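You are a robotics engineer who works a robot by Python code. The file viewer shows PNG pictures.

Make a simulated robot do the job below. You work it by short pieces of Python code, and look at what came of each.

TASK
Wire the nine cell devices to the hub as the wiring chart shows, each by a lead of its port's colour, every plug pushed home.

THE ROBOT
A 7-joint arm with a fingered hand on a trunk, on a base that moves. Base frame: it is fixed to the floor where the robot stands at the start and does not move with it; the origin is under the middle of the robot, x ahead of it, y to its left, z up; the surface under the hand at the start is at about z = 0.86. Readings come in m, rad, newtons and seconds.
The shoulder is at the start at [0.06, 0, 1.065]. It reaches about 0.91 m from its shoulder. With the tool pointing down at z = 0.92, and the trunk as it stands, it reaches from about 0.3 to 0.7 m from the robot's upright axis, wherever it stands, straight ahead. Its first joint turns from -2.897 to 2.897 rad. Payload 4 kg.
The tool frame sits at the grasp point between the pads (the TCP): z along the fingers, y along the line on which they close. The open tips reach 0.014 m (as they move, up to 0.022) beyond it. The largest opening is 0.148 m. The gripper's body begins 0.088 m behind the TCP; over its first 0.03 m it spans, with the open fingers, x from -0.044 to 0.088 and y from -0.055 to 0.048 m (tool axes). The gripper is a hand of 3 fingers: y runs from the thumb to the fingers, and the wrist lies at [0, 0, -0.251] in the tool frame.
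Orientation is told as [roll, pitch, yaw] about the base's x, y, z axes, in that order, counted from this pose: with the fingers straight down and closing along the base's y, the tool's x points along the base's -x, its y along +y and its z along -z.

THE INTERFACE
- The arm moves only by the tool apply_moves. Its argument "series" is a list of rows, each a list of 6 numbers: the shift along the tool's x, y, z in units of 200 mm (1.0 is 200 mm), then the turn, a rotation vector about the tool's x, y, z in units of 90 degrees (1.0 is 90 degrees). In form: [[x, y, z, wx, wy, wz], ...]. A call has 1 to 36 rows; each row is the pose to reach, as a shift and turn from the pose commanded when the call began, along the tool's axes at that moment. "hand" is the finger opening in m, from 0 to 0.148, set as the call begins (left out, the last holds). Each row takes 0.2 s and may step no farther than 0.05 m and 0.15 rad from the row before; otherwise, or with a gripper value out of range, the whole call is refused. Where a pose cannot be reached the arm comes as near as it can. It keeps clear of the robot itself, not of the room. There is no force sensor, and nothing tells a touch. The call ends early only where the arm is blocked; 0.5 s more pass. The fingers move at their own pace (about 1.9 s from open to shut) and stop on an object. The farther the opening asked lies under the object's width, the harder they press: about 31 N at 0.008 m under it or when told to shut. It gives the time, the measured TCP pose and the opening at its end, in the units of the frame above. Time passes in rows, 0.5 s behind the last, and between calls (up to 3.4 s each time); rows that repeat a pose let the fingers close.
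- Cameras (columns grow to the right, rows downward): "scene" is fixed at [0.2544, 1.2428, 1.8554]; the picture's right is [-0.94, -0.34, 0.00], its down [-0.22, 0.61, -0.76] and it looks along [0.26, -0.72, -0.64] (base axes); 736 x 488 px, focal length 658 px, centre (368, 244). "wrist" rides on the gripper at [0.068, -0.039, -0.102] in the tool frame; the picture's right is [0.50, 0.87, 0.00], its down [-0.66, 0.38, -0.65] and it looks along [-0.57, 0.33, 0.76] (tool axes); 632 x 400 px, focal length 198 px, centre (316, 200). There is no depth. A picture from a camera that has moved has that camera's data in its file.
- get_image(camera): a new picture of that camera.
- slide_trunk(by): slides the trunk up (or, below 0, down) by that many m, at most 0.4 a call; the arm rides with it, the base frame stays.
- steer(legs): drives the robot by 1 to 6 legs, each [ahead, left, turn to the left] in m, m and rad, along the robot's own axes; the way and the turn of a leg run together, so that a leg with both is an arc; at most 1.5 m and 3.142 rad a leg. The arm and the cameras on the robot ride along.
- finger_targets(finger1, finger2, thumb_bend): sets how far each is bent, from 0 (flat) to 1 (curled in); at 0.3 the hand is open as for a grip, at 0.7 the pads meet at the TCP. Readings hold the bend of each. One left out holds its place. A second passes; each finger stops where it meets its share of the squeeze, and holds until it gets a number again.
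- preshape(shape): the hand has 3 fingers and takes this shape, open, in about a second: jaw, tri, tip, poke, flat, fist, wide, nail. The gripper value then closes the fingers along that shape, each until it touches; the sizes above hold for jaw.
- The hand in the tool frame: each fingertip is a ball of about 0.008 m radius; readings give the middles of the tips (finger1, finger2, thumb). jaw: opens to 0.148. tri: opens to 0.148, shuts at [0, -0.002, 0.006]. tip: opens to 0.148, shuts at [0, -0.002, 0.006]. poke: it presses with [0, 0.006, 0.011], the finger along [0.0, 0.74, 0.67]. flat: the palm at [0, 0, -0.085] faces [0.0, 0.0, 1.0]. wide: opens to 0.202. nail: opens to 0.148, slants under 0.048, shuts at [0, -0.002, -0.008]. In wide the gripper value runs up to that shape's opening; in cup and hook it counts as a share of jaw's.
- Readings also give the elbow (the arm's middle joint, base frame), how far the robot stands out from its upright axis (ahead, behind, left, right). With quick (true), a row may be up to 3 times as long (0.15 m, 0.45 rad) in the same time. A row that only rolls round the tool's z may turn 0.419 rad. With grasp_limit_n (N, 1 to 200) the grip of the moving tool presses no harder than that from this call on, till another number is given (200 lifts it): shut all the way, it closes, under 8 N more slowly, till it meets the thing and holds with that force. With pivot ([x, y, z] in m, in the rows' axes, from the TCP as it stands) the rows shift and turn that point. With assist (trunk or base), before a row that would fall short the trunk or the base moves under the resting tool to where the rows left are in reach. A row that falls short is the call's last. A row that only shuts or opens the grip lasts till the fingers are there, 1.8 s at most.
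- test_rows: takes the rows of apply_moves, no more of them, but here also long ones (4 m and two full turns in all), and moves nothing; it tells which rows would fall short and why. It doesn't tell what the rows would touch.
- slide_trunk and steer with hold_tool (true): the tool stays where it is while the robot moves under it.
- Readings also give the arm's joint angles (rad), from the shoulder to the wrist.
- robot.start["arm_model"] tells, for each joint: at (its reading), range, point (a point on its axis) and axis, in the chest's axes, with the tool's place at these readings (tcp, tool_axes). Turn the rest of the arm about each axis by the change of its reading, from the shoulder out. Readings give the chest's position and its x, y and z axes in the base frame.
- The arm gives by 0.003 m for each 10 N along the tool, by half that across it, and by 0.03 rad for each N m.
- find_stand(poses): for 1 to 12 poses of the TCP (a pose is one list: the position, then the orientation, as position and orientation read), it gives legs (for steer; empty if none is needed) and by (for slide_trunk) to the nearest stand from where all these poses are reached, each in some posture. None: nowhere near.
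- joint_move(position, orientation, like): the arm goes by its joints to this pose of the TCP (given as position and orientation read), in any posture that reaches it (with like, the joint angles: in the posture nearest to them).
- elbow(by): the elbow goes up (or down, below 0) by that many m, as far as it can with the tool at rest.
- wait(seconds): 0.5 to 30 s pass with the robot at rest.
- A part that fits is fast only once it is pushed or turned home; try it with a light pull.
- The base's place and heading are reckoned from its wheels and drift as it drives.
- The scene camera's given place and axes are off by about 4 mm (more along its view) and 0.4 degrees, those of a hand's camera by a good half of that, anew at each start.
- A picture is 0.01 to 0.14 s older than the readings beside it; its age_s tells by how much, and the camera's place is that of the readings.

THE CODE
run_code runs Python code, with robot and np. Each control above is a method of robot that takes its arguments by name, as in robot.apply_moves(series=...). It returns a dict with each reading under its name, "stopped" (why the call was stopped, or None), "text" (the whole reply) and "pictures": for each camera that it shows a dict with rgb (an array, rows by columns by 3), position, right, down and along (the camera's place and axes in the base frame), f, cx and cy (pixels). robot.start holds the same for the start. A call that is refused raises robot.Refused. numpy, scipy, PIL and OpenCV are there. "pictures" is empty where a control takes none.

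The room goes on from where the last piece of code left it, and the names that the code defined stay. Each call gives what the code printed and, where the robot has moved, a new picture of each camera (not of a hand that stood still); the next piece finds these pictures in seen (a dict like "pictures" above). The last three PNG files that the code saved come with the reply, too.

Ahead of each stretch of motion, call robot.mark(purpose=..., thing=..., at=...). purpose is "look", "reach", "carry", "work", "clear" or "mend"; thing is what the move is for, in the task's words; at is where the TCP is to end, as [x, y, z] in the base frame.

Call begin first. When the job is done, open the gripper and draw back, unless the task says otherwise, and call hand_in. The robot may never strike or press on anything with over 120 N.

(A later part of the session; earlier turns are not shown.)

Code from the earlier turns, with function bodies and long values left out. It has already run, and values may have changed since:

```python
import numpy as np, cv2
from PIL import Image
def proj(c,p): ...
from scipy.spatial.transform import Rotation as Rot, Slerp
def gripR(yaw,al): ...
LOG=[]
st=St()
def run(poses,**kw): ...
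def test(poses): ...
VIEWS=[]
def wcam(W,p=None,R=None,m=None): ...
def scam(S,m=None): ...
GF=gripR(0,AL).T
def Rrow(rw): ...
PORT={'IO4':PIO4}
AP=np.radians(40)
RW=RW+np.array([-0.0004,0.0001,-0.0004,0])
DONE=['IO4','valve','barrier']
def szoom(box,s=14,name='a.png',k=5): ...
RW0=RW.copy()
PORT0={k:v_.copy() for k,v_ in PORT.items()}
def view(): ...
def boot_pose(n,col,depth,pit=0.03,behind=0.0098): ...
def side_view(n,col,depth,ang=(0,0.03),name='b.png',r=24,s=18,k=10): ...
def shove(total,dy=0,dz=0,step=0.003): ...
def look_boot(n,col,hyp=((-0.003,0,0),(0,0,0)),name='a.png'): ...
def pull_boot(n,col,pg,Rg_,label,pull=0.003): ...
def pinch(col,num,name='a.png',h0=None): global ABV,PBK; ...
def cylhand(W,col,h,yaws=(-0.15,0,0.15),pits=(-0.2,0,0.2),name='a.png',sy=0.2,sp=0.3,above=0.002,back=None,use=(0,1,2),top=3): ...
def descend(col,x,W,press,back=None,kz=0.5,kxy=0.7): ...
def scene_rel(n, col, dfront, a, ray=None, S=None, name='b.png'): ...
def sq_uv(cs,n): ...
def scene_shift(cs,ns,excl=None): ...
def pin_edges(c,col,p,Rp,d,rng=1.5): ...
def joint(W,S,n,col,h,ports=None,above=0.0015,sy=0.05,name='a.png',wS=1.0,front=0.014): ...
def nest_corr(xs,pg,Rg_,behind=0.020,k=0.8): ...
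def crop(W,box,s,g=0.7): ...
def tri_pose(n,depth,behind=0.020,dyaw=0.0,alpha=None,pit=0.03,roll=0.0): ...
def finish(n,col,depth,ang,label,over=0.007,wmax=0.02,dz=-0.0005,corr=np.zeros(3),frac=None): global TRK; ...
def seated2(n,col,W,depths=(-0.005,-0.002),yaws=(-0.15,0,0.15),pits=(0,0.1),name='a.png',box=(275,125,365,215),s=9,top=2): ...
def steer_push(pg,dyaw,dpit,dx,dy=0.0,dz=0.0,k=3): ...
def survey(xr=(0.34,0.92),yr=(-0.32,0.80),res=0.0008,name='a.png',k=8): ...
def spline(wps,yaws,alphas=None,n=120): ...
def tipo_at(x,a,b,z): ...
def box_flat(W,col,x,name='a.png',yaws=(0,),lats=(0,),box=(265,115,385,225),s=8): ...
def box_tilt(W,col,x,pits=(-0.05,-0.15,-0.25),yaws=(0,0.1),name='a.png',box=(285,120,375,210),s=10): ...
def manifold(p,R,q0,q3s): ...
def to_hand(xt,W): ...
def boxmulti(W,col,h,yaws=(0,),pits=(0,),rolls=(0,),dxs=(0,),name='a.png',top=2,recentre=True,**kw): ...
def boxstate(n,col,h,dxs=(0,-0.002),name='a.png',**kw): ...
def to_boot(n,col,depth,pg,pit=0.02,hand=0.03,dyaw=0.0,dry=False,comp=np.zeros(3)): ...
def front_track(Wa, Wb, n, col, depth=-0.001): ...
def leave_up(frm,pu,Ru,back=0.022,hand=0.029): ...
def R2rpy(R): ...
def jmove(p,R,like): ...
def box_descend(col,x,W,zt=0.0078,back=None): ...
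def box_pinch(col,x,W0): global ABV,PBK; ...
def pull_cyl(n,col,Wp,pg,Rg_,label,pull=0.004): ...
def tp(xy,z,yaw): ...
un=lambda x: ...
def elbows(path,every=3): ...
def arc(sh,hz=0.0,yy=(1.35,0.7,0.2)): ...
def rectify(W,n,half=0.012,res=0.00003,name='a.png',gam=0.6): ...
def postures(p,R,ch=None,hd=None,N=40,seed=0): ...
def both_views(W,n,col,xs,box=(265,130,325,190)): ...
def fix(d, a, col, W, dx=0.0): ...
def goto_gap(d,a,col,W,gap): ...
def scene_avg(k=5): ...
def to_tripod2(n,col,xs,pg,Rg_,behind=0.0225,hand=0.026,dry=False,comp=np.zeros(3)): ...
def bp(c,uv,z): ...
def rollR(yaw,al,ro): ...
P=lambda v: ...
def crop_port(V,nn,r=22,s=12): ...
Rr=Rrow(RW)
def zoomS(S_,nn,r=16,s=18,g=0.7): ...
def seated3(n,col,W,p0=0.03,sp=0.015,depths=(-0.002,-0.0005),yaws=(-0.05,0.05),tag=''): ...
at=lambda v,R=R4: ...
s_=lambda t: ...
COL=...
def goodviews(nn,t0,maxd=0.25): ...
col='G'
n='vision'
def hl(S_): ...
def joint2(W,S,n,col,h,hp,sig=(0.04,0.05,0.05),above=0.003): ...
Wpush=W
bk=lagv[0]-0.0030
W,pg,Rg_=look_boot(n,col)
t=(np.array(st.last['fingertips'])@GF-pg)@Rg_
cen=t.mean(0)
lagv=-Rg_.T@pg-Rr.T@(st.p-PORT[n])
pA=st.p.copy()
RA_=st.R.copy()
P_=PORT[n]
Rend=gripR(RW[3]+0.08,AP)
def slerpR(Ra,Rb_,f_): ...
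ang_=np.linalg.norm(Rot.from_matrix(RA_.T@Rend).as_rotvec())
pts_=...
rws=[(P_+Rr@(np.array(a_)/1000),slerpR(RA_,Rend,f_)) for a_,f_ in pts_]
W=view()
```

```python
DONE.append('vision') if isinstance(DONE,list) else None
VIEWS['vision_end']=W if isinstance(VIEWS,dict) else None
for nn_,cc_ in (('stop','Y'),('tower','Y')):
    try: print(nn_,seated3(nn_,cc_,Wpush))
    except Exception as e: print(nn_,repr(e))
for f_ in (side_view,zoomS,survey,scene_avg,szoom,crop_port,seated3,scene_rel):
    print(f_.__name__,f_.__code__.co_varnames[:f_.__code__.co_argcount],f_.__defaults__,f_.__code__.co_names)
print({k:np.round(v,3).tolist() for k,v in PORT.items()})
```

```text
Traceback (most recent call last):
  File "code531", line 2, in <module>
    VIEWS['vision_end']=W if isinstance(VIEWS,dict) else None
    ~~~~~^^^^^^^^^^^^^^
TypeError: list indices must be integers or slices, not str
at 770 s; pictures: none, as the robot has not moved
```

```python
Wvis=W
for nn_,cc_ in (('stop','Y'),('tower','Y')):
    try: print(nn_,seated3(nn_,cc_,Wpush))
    except Exception as e: print(nn_,repr(e))
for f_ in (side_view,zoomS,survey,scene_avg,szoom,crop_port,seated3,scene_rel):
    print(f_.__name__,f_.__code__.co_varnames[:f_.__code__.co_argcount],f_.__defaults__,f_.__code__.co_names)
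print({k:np.round(v,3).tolist() for k,v in PORT.items()})
print(DONE,len(VIEWS))
```

```text
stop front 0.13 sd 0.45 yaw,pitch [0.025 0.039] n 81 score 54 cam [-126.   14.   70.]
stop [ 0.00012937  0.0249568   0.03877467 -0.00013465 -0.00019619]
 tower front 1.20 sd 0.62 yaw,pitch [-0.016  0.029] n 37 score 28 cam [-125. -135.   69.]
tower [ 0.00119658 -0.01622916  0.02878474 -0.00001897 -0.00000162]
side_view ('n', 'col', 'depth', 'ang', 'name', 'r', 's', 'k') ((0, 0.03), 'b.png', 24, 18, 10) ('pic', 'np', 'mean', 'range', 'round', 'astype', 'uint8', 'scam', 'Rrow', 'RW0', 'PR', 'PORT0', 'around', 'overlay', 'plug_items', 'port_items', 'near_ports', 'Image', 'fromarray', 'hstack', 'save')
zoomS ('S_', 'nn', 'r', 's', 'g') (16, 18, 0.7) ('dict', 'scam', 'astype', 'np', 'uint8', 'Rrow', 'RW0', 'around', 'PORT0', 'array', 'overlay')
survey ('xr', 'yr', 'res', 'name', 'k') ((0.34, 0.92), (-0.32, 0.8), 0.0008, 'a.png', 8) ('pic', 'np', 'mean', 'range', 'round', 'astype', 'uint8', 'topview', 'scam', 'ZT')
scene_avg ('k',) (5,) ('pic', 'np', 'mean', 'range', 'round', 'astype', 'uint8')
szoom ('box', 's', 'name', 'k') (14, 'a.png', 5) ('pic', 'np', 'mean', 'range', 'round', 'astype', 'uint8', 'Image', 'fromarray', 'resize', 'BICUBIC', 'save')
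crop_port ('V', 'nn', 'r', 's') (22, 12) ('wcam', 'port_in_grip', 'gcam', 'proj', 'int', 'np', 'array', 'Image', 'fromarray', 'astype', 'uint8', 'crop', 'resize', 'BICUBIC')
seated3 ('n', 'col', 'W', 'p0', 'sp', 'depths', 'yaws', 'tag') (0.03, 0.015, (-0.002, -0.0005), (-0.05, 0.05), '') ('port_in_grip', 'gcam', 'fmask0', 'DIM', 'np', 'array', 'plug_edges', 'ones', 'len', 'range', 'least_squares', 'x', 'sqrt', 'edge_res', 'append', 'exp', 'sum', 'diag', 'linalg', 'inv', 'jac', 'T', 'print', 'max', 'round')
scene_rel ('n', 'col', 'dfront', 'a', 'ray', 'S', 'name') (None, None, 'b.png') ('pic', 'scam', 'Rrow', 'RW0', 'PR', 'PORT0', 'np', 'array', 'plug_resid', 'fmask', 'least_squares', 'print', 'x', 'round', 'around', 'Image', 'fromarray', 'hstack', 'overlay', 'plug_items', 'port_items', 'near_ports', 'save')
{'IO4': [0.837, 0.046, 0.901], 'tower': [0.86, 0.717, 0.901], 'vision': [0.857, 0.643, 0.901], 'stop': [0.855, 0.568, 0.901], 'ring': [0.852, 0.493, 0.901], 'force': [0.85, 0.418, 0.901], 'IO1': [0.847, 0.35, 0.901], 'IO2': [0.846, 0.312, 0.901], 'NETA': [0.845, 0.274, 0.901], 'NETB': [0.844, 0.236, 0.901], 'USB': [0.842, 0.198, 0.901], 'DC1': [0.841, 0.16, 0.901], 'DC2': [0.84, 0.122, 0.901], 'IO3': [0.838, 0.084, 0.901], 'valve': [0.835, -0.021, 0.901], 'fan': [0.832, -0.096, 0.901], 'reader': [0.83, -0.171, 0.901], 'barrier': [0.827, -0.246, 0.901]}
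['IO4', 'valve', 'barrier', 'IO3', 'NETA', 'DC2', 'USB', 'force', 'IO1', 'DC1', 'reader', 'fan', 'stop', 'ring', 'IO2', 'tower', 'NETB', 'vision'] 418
at 770 s; pictures: none, as the robot has not moved
```

```python
S_=scene_avg(16)
def zs(nn_):
    im=zoomS(S_,nn_,r=18,s=14)
    return np.array(im)
ims=[zs(k_) for k_ in ('IO1','NETA','NETB','USB','force','DC2')]
print([i_.shape for i_ in ims])
Image.fromarray(np.vstack([np.hstack(ims[:3]),np.hstack(ims[3:])]).astype(np.uint8)).save('a.png')
szoom((200,120,460,380),s=5,name='b.png',k=12)
```

```text
[(504, 504, 3), (504, 504, 3), (504, 504, 3), (504, 504, 3), (504, 504, 3), (504, 504, 3)]
at 770 s; pictures: a.png, b.png
```

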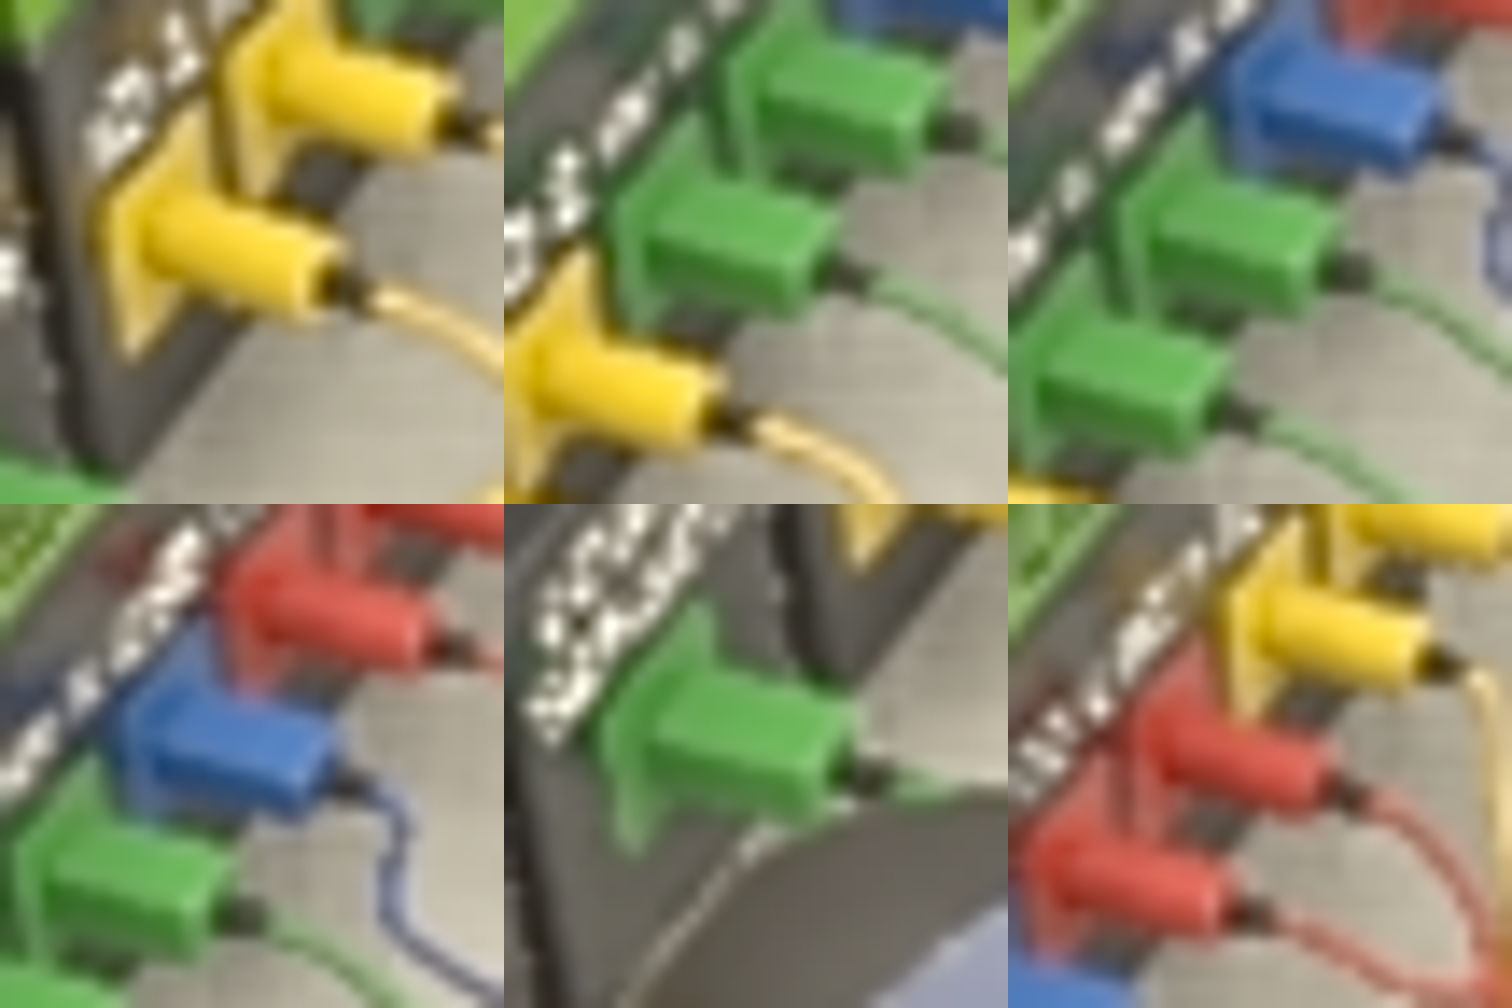

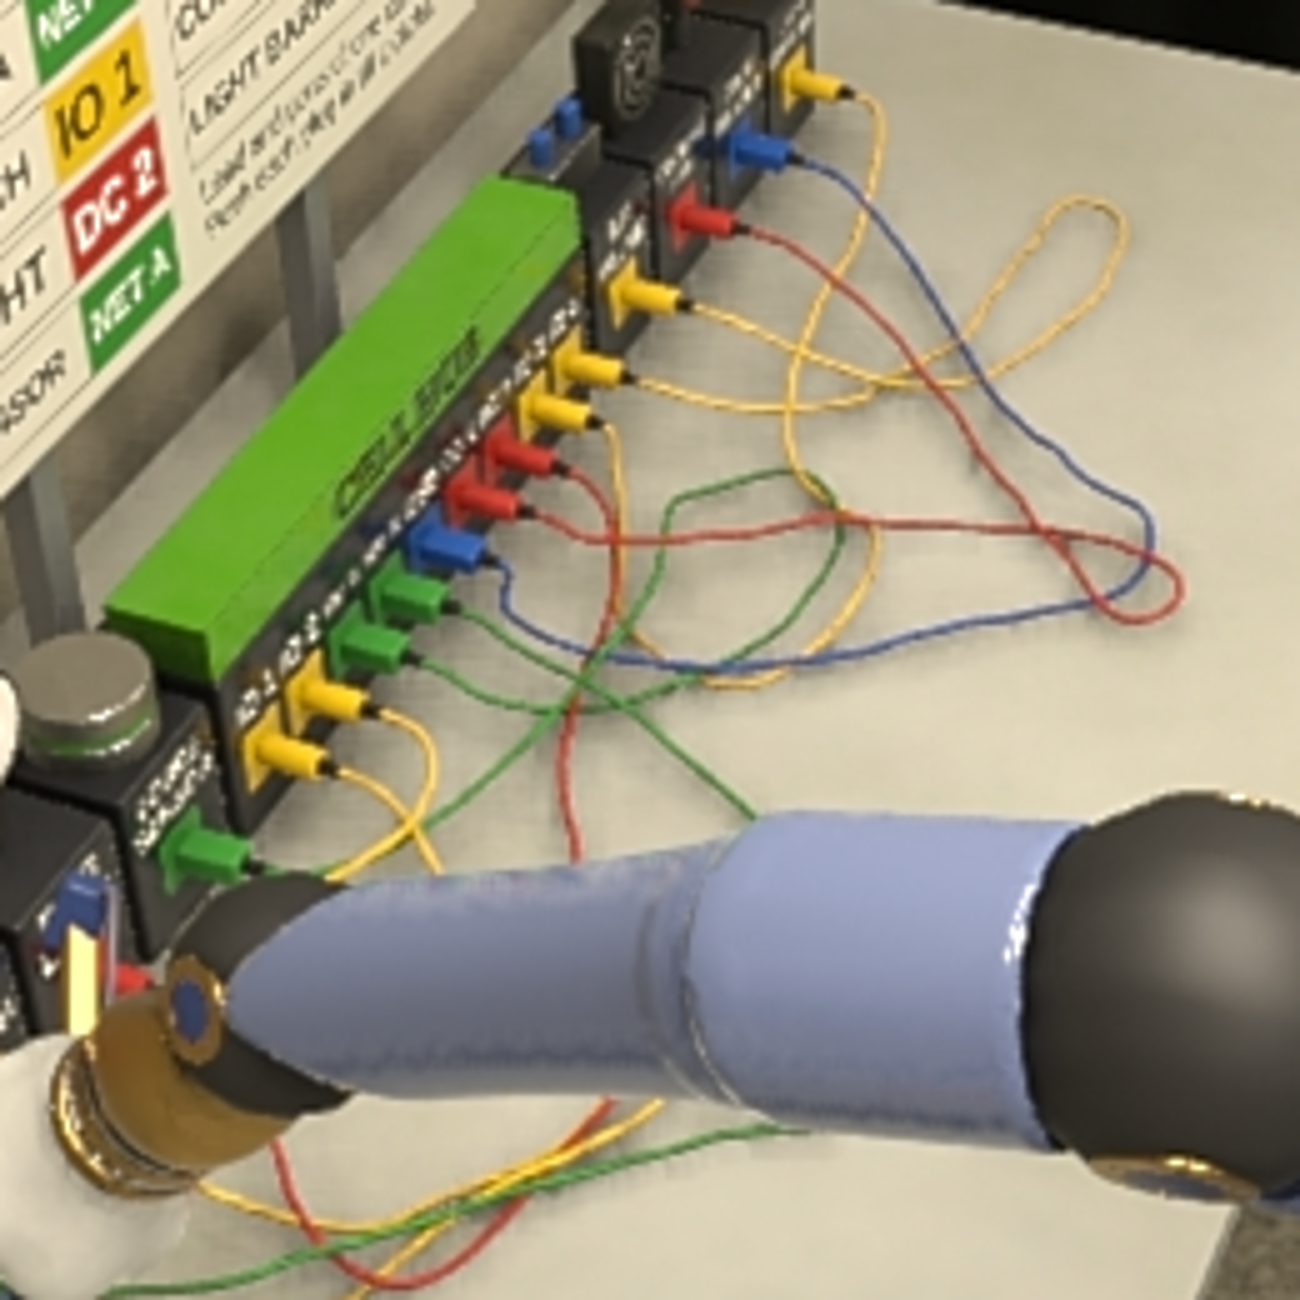

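```python
pA=st.p.copy(); RA_=st.R.copy()
pE=np.array([0.56,0.62,1.08])
ctrl=np.array([pA,pA+np.array([-0.07,0,0.06]),pE])
ss=[0.10,0.24,0.38,0.52,0.66,0.79,0.90,0.97,1.0]
rws=[((1-s_)**2*ctrl[0]+2*s_*(1-s_)*ctrl[1]+s_**2*ctrl[2],RA_) for s_ in ss]
print([round(float(np.linalg.norm(b_[0]-a_[0])),3) for a_,b_ in zip([(pA,0)]+rws[:-1],rws)])
r_=test(rws)
if 'every row is in reach' in r_['text'] and max(np.linalg.norm(b_[0]-a_[0]) for a_,b_ in zip([(pA,0)]+rws[:-1],rws))<0.05:
    robot.mark(purpose='clear',thing='the wired hub and devices',at=[float(v_) for v_ in pE])
    run(rws,hand=0.10)
else: print('not run')
```

```text
[0.019, 0.03, 0.034, 0.038, 0.043, 0.043, 0.04, 0.027, 0.012]
every row is in reach
fingertips at the last pose, as now bent (base frame): [[0.558, 0.605, 1.069], [0.556, 0.635, 1.069], [0.577, 0.62, 1.086]]
t 773.2 rows 9 err mm [-0.9 -0.4  0.5] rad [ 0.    -0.003  0.002] q [-1.895, 0.744, -2.138, 2.342, 1.182, 0.796, 2.234]
at 773 s; pictures: scene, wrist
```

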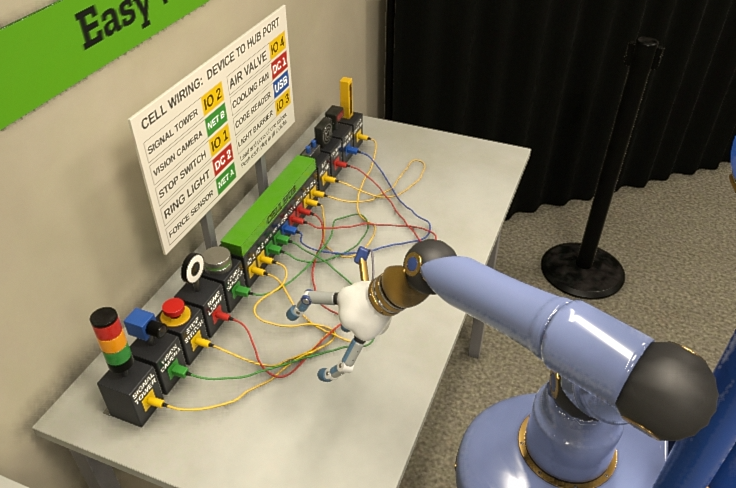

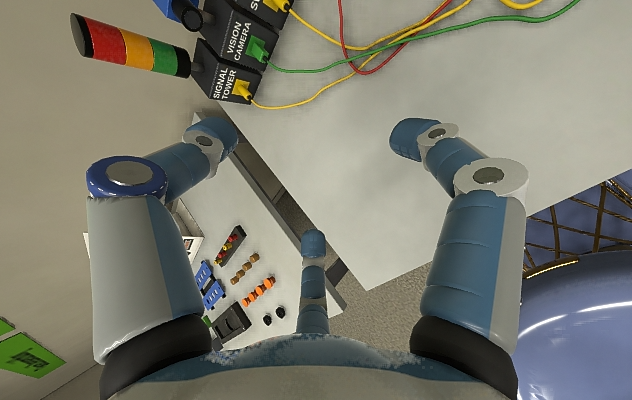

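```python
S_=scene_avg(24)
order=['tower','vision','stop','ring','force','IO1','IO2','NETA','NETB','USB','DC1','DC2','IO3','IO4','valve','fan','reader','barrier']
from PIL import ImageDraw
ims=[]
for k_ in order:
    im=Image.fromarray(np.array(zoomS(S_,k_,r=16,s=9)).astype(np.uint8)); ImageDraw.Draw(im).text((5,5),k_,fill=(255,255,255)); ims.append(np.array(im))
Image.fromarray(np.vstack([np.hstack(ims[i_:i_+6]) for i_ in (0,6,12)])).save('a.png')
szoom((130,230,400,430),s=6,name='b.png',k=16)
szoom((120,0,300,260),s=5,name='c.png',k=10)
```

```text
at 773 s; pictures: a.png, b.png, c.png
```

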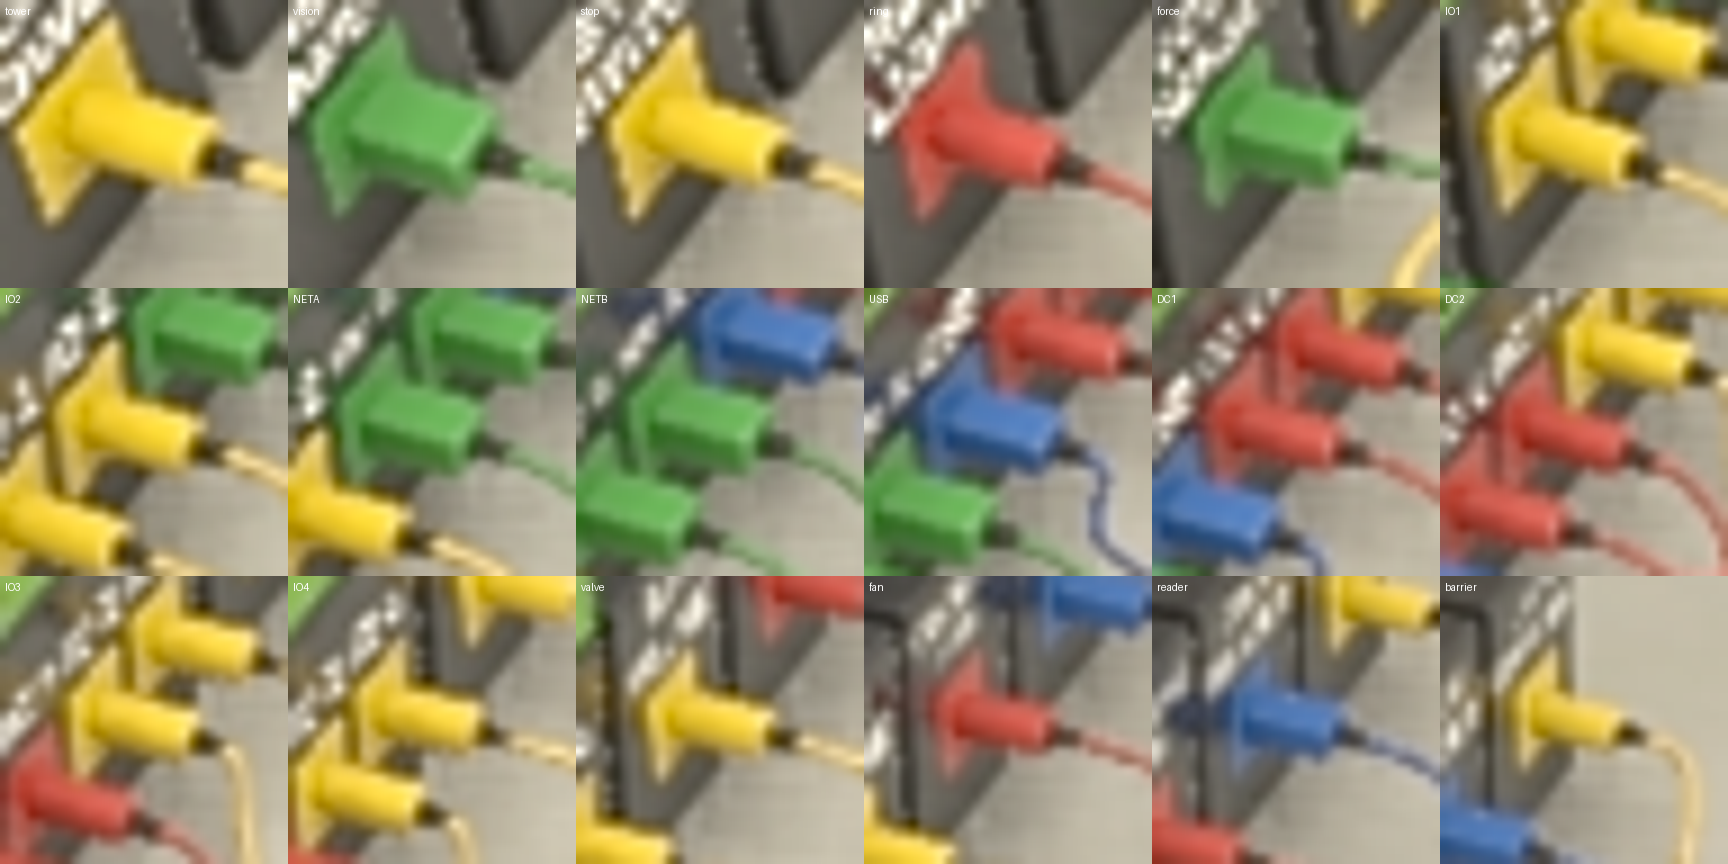

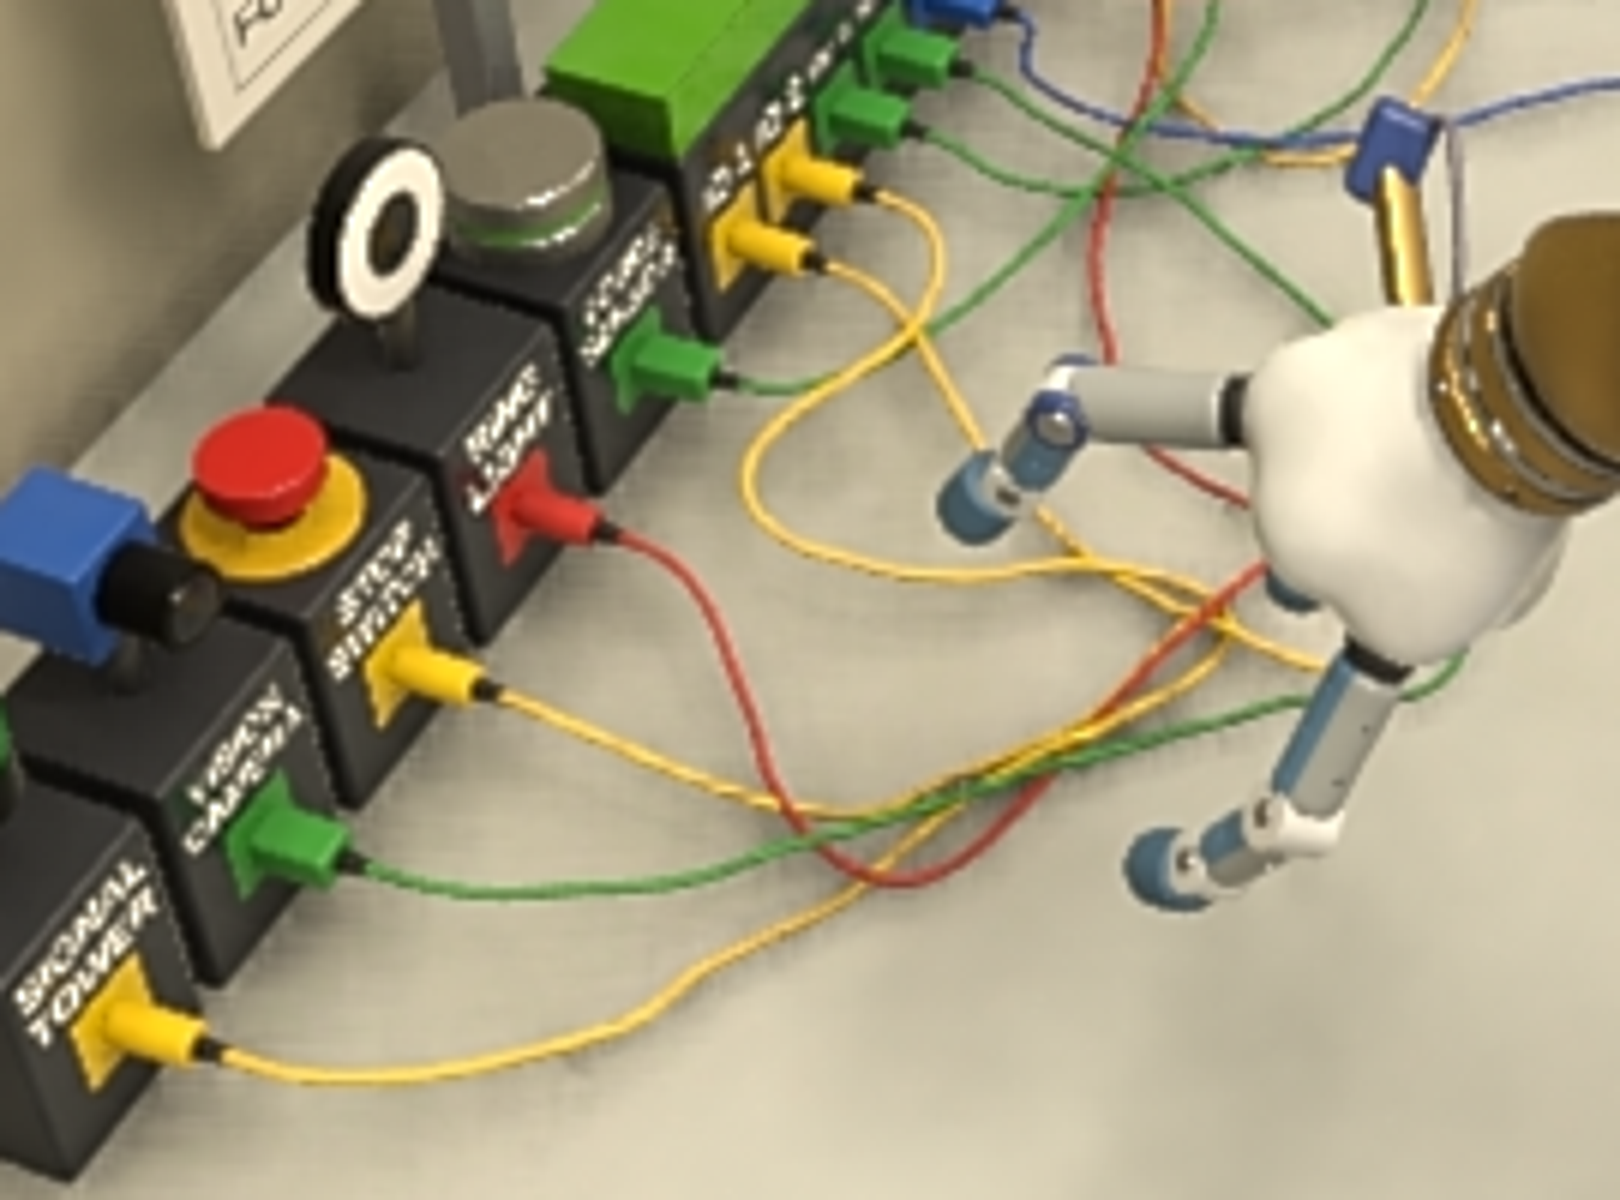

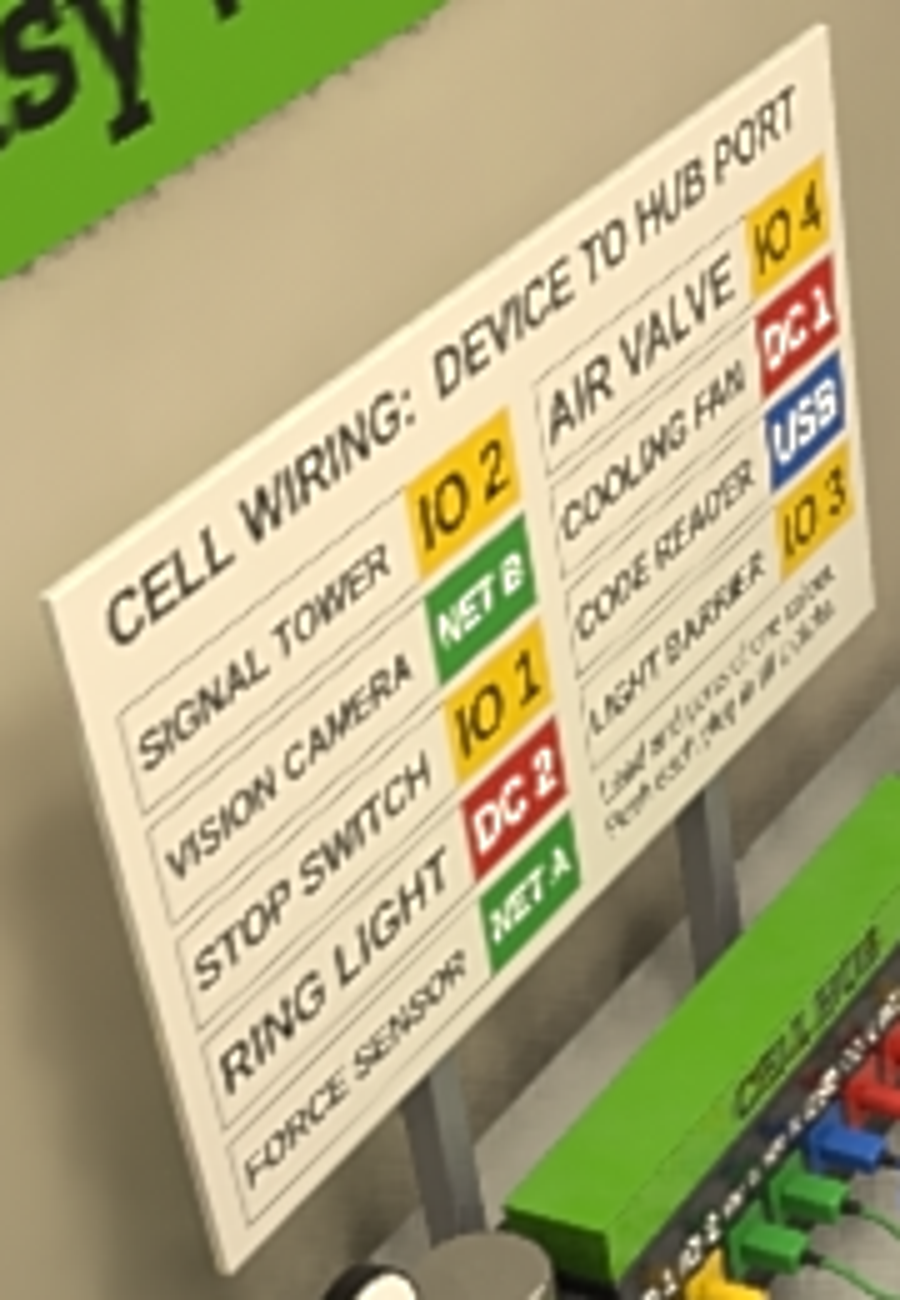

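```python
print(type(LOG),len(LOG),type(LOG[-1]),(list(LOG[-1].keys()) if isinstance(LOG[-1],dict) else str(LOG[-1])[:300]))
ts=[v_['read']['t'] for v_ in VIEWS]
print([(i_,t_,np.round(VIEWS[i_]['read']['position'],2).tolist()) for i_,t_ in enumerate(ts) if t_>540 and (i_==0 or ts[i_-1]<t_-3.0)])
cands=[(k_,v_['rgb'].shape) for k_,v_ in globals().items() if isinstance(v_,dict) and 'rgb' in v_ and getattr(v_['rgb'],'shape',(0,))[0]==488]
print(cands)
# boot centroid along the port axis, from the fixed camera
sc_=scam(S_); Rr0_=Rrow(RW0); im_=S_['rgb'].astype(np.float32).max(2)
for k_ in order:
    best=[]
    xs_=np.arange(-0.046,-0.022,0.0002)
    prof=[]
    for z_ in np.arange(-0.003,0.0031,0.001):
        P3=np.array([PORT0[k_]+Rr0_@np.array([x_,0,z_]) for x_ in xs_]); uv=proj(sc_,P3).astype(np.float32)
        prof.append(cv2.remap(im_,uv[None,:,0]-0.5,uv[None,:,1]-0.5,cv2.INTER_CUBIC)[0])
    pr=np.min(prof,0); i0=int(np.argmin(pr)); w_=np.clip((pr[i0]+0.5*(np.median(pr[-15:])-pr[i0]))-pr,0,None)
    print(k_,COL[k_] if k_ in COL else '',round(float((w_*xs_).sum()/w_.sum())*1000,1))
```

```text
<class 'list'> 366 <class 'dict'> ['stopped', 'text', 't', 'position', 'orientation', 'width', 'shape', 'bend', 'fingertips', 'joint angles', 'elbow', "joints allow a turn about the tool's z of", 'trunk travel left (down, up)', 'robot x, y, heading', 'stands out', 'chest position', 'chest axes', 'pictures']
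[(292, 554.3, [0.7, 0.33, 1.03]), (293, 559.6, [0.74, 0.53, 0.91]), (297, 565.3, [0.81, 0.57, 0.9]), (307, 585.7, [0.46, 0.22, 0.91]), (311, 595.8, [0.81, 0.49, 0.91]), (321, 615.0, [0.5, 0.42, 0.91]), (326, 622.8, [0.8, 0.31, 0.91]), (333, 634.8, [0.82, 0.31, 0.9]), (335, 643.6, [0.48, 0.37, 0.91]), (339, 649.5, [0.52, 0.68, 0.92]), (340, 653.3, [0.82, 0.72, 0.91]), (350, 668.4, [0.82, 0.72, 0.91]), (360, 685.8, [0.55, 0.33, 0.94]), (362, 690.8, [0.52, 0.3, 0.9]), (367, 699.1, [0.79, 0.24, 0.92]), (389, 729.3, [0.8, 0.24, 0.9]), (399, 747.8, [0.47, 0.27, 0.91]), (404, 757.1, [0.81, 0.64, 0.91])]
[('S0', (488, 736, 3)), ('S1', (488, 736, 3)), ('S2', (488, 736, 3)), ('S3', (488, 736, 3)), ('S7', (488, 736, 3)), ('cs', (488, 736, 3)), ('S8', (488, 736, 3)), ('S9', (488, 736, 3)), ('S10', (488, 736, 3)), ('S14', (488, 736, 3)), ('S15', (488, 736, 3)), ('S', (488, 736, 3)), ('cs2', (488, 736, 3)), ('Sn', (488, 736, 3)), ('S2_', (488, 736, 3)), ('S3_', (488, 736, 3)), ('Sb', (488, 736, 3)), ('S_', (488, 736, 3))]
tower Y -32.6
vision G -30.7
stop Y -32.1
ring R -30.6
force G -33.1
IO1 Y -31.0
IO2 Y -31.0
NETA G -30.7
NETB G -31.1
USB B -31.4
DC1 R -32.1
DC2 R -31.5
IO3 Y -32.0
IO4 Y -32.5
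valve Y -32.9
fan R -31.8
reader B -31.8
barrier Y -31.0
at 773 s; pictures: none, as the robot has not moved
```

```python
import io,contextlib
res_=[]
for i_,V in enumerate(VIEWS):
    if V['read']['t']<380: continue
    try:
        cV=wcam(V); P3=np.array([PORT['force'],PORT['force']+Rr@np.array([-0.035,0,0])]); uv=proj(cV,P3)
        d_=np.linalg.norm(cV['position']-PORT['force']); fr=(PORT['force']-cV['position'])@cV['along']
        if fr>0.03 and d_<0.30 and (uv[:,0]>15).all() and (uv[:,0]<617).all() and (uv[:,1]>15).all() and (uv[:,1]<330).all():
            res_.append((i_,V['read']['t'],round(d_,3),np.round(uv[0]).tolist()))
    except Exception as e: pass
print(res_)
def bootx(Sx,k_):
    sc_=scam(Sx); im_=Sx['rgb'].astype(np.float32).max(2); xs_=np.arange(-0.046,-0.022,0.0002); prof=[]
    for z_ in np.arange(-0.003,0.0031,0.001):
        P3=np.array([PORT0[k_]+Rr0_@np.array([x_,0,z_]) for x_ in xs_]); uv=proj(sc_,P3).astype(np.float32)
        prof.append(cv2.remap(im_,uv[None,:,0]-0.5,uv[None,:,1]-0.5,cv2.INTER_CUBIC)[0])
    pr=np.min(prof,0); i0=int(np.argmin(pr)); w_=np.clip((pr[i0]+0.5*(np.median(pr[-15:])-pr[i0]))-pr,0,None)
    return round(float((w_*xs_).sum()/w_.sum())*1000,1)
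ims=[]
for nm_ in ('S14','S15','S','Sn','S2_','S3_','Sb','S_'):
    Sx=globals()[nm_]
    try:
        im=Image.fromarray(np.array(zoomS(Sx,'force',r=16,s=12)).astype(np.uint8)); ImageDraw.Draw(im).text((5,5),nm_+' '+str(Sx.get('read',{}).get('t')),fill=(255,255,255)); ims.append(np.array(im))
        print(nm_,Sx.get('read',{}).get('t'),bootx(Sx,'force'))
    except Exception as e: print(nm_,repr(e))
Image.fromarray(np.vstack([np.hstack(ims[:4]),np.hstack(ims[4:8])])).save('a.png')
```

```text
[(196, 386.1, np.float64(0.195), [244.0, 203.0]), (197, 387.2, np.float64(0.193), [256.0, 208.0]), (198, 388.8, np.float64(0.188), [262.0, 218.0]), (199, 389.9, np.float64(0.188), [261.0, 216.0]), (200, 390.9, np.float64(0.188), [262.0, 217.0]), (201, 393.3, np.float64(0.192), [263.0, 208.0]), (202, 394.6, np.float64(0.193), [268.0, 209.0]), (203, 395.9, np.float64(0.2), [267.0, 205.0]), (204, 396.7, np.float64(0.198), [268.0, 209.0]), (205, 397.4, np.float64(0.194), [266.0, 213.0]), (206, 398.1, np.float64(0.195), [267.0, 213.0]), (243, 460.0, np.float64(0.184), [240.0, 110.0]), (244, 461.5, np.float64(0.161), [206.0, 109.0]), (245, 462.4, np.float64(0.161), [204.0, 108.0]), (311, 595.8, np.float64(0.137), [334.0, 23.0]), (312, 596.7, np.float64(0.123), [377.0, 26.0]), (313, 597.6, np.float64(0.126), [369.0, 34.0]), (314, 598.7, np.float64(0.123), [376.0, 36.0]), (315, 599.7, np.float64(0.123), [382.0, 38.0]), (316, 600.5, np.float64(0.121), [385.0, 42.0]), (317, 601.4, np.float64(0.121), [388.0, 42.0]), (318, 603.8, np.float64(0.133), [373.0, 42.0]), (319, 606.7, np.float64(0.128), [377.0, 47.0]), (320, 607.4, np.float64(0.128), [377.0, 46.0]), (326, 622.8, np.float64(0.216), [230.0, 230.0]), (327, 623.5, np.float64(0.213), [238.0, 226.0]), (328, 624.6, np.float64(0.211), [240.0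, 229.0]), (329, 625.8, np.float64(0.21), [245.0, 232.0]), (330, 626.9, np.float64(0.211), [248.0, 234.0]), (331, 629.0, np.float64(0.211), [247.0, 239.0]), (332, 631.5, np.float64(0.219), [256.0, 234.0]), (333, 634.8, np.float64(0.216), [258.0, 239.0]), (334, 635.6, np.float64(0.216), [258.0, 238.0]), (367, 699.1, np.float64(0.278), [204.0, 270.0]), (368, 700.5, np.float64(0.264), [203.0, 287.0]), (369, 701.6, np.float64(0.262), [206.0, 294.0]), (370, 702.5, np.float64(0.262), [210.0, 296.0]), (371, 704.4, np.float64(0.262), [210.0, 296.0]), (372, 704.4, np.float64(0.262), [210.0, 296.0]), (373, 707.0, np.float64(0.29), [236.0, 258.0]), (374, 708.1, np.float64(0.29), [235.0, 257.0]), (375, 709.8, np.float64(0.287), [237.0, 262.0]), (376, 710.6, np.float64(0.288), [237.0, 260.0]), (383, 721.3, np.float64(0.264), [265.0, 240.0]), (384, 722.6, np.float64(0.253), [245.0, 241.0]), (385, 723.7, np.float64(0.252), [245.0, 243.0]), (386, 724.9, np.float64(0.254), [246.0, 246.0]), (387, 725.5, np.float64(0.254), [246.0, 246.0]), (388, 726.2, np.float64(0.254), [246.0, 246.0]), (389, 729.3, np.float64(0.286), [235.0, 260.0]), (390, 730.4, np.float64(0.288), [235.0, 261.0]), (391, 731.4, np.float64(0.286), [238.0, 261.0]), (392, 732.3, np.float64(0.286), [238.0, 261.0]), (393, 735.1, np.float64(0.254), [254.0, 207.0]), (394, 737.1, np.float64(0.254), [243.0, 246.0]), (395, 738.2, np.float64(0.254), [243.0, 245.0]), (396, 739.2, np.float64(0.254), [246.0, 248.0]), (397, 739.9, np.float64(0.254), [247.0, 246.0]), (398, 742.8, np.float64(0.242), [255.0, 205.0])]
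S14 None -22.4
S15 None -22.4
S None -22.3
Sn None -32.9
S2_ None -32.9
S3_ None -33.0
Sb None -33.0
S_ None -33.1
at 773 s; pictures: a.png
```

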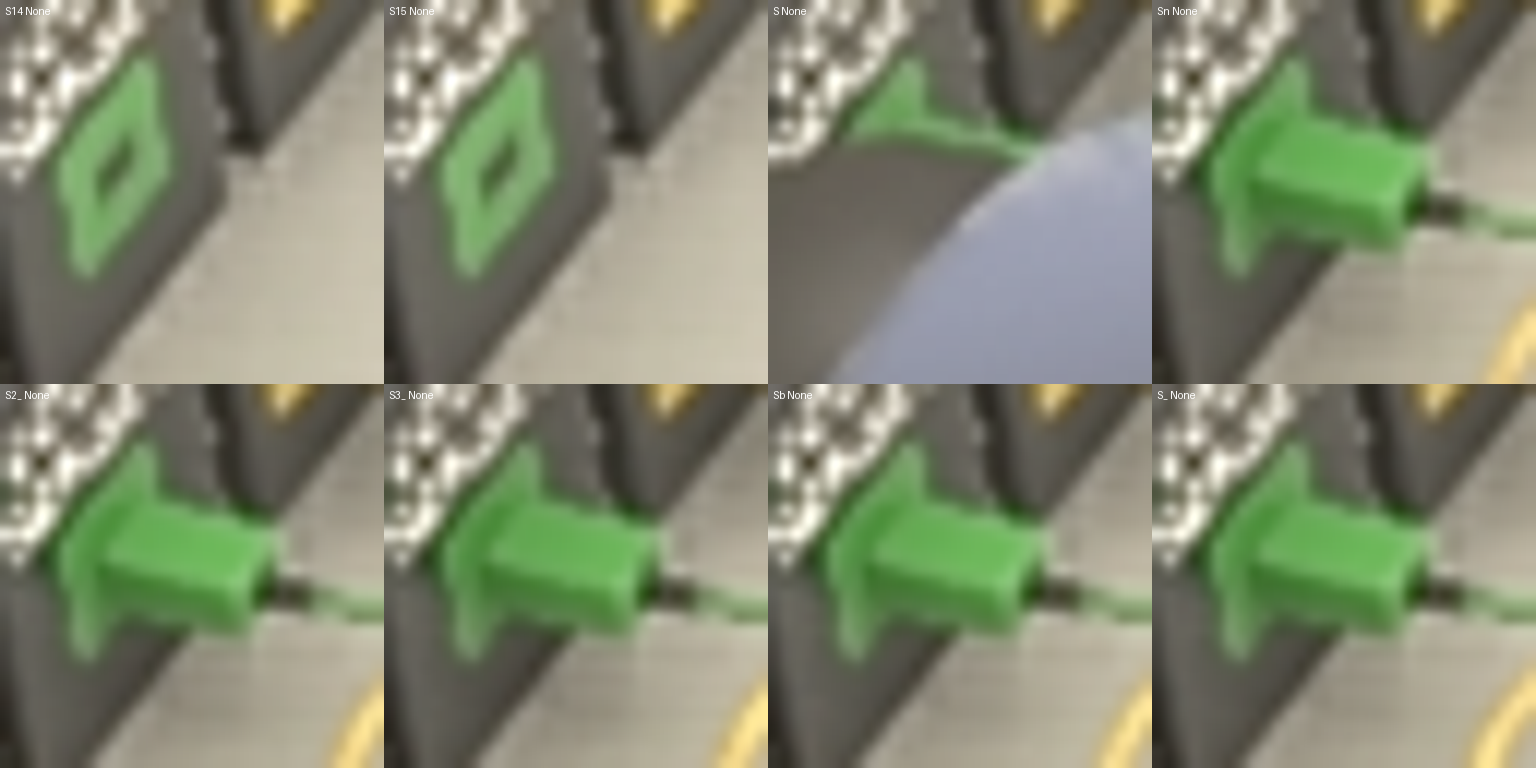

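```python
ims=[]
for i_ in (198,206,244,245,313,317,320,328,333,387,398):
    V=VIEWS[i_]
    try:
        print(i_,V['read']['t'],end=' '); seated3('force','G',V)
        if i_ in (245,317,320,333):
            ims.append(np.array(crop_port(V,'force',r=36,s=7)))
    except Exception as e: print(repr(e)[:80])
print([i_.shape for i_ in ims])
Image.fromarray(np.hstack(ims).astype(np.uint8)).save('a.png')
for nm_ in ('Sn','S2_','S3_','Sb','S_'):
    print(nm_,[(k_,bootx(globals()[nm_],k_)) for k_ in ('tower','stop','ring','IO1','IO2','NETA','NETB','USB','DC1','DC2','IO3','IO4','valve','fan','reader','barrier')])
```

```text
198 388.8  force front -0.77 sd 0.31 yaw,pitch [-0.007  0.03 ] n 17 score 13 cam [ -68. -133.  106.]
206 398.1  force front -0.77 sd 0.35 yaw,pitch [-0.011  0.03 ] n 57 score 42 cam [ -97. -148.   68.]
244 461.5  force front -0.57 sd 0.47 yaw,pitch [0.051 0.011] n 79 score 62 cam [-137.   15.   79.]
245 462.4  force front -0.48 sd 0.47 yaw,pitch [0.053 0.011] n 73 score 58 cam [-136.   14.   78.]
313 597.6  force front -0.71 sd 0.16 yaw,pitch [0.064 0.033] n 137 score 75 cam [-75.   8. 102.]
317 601.4  force front -0.80 sd 0.13 yaw,pitch [0.073 0.05 ] n 133 score 89 cam [-63.   9. 103.]
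320 607.4  force front -0.84 sd 0.29 yaw,pitch [0.054 0.005] n 116 score 87 cam [-106.   12.   72.]
328 624.6  force no fit
333 634.8  force front -0.45 sd 0.40 yaw,pitch [-0.004  0.024] n 56 score 43 cam [-108. -177.   61.]
387 725.5  force front -0.37 sd 0.53 yaw,pitch [-0.071  0.025] n 48 score 36 cam [-131. -211.   65.]
398 742.8  force front -1.15 sd 0.32 yaw,pitch [0.032 0.03 ] n 53 score 43 cam [ -81. -177.  142.]
[(504, 504, 3), (504, 504, 3), (504, 504, 3), (504, 504, 3)]
Sn [('tower', -32.8), ('stop', -32.2), ('ring', -30.8), ('IO1', -31.1), ('IO2', -30.9), ('NETA', -30.7), ('NETB', -32.1), ('USB', -31.3), ('DC1', -30.2), ('DC2', -33.2), ('IO3', -23.5), ('IO4', -32.5), ('valve', -32.8), ('fan', -32.0), ('reader', -31.8), ('barrier', -31.1)]
S2_ [('tower', -32.8), ('stop', -32.1), ('ring', -30.8), ('IO1', -31.2), ('IO2', -31.0), ('NETA', -27.8), ('NETB', -27.6), ('USB', -34.0), ('DC1', -32.4), ('DC2', -31.5), ('IO3', -32.1), ('IO4', -32.5), ('valve', -32.9), ('fan', -31.9), ('reader', -31.7), ('barrier', -31.1)]
S3_ [('tower', -32.4), ('stop', -32.1), ('ring', -30.7), ('IO1', -31.3), ('IO2', -33.4), ('NETA', -29.5), ('NETB', -35.6), ('USB', -28.8), ('DC1', -42.8), ('DC2', -43.5), ('IO3', -44.4), ('IO4', -22.4), ('valve', -37.4), ('fan', -37.0), ('reader', -31.8), ('barrier', -31.1)]
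Sb [('tower', -32.6), ('stop', -32.2), ('ring', -30.6), ('IO1', -31.0), ('IO2', -30.9), ('NETA', -30.7), ('NETB', -31.1), ('USB', -31.5), ('DC1', -32.1), ('DC2', -31.6), ('IO3', -32.1), ('IO4', -32.3), ('valve', -32.9), ('fan', -31.9), ('reader', -31.6), ('barrier', -31.1)]
S_ [('tower', -32.6), ('stop', -32.1), ('ring', -30.6), ('IO1', -31.0), ('IO2', -31.0), ('NETA', -30.7), ('NETB', -31.1), ('USB', -31.4), ('DC1', -32.1), ('DC2', -31.5), ('IO3', -32.0), ('IO4', -32.5), ('valve', -32.9), ('fan', -31.8), ('reader', -31.8), ('barrier', -31.0)]
at 773 s; pictures: none, as the robot has not moved
```

Request:
hand_in()

```text
Handed in.
```

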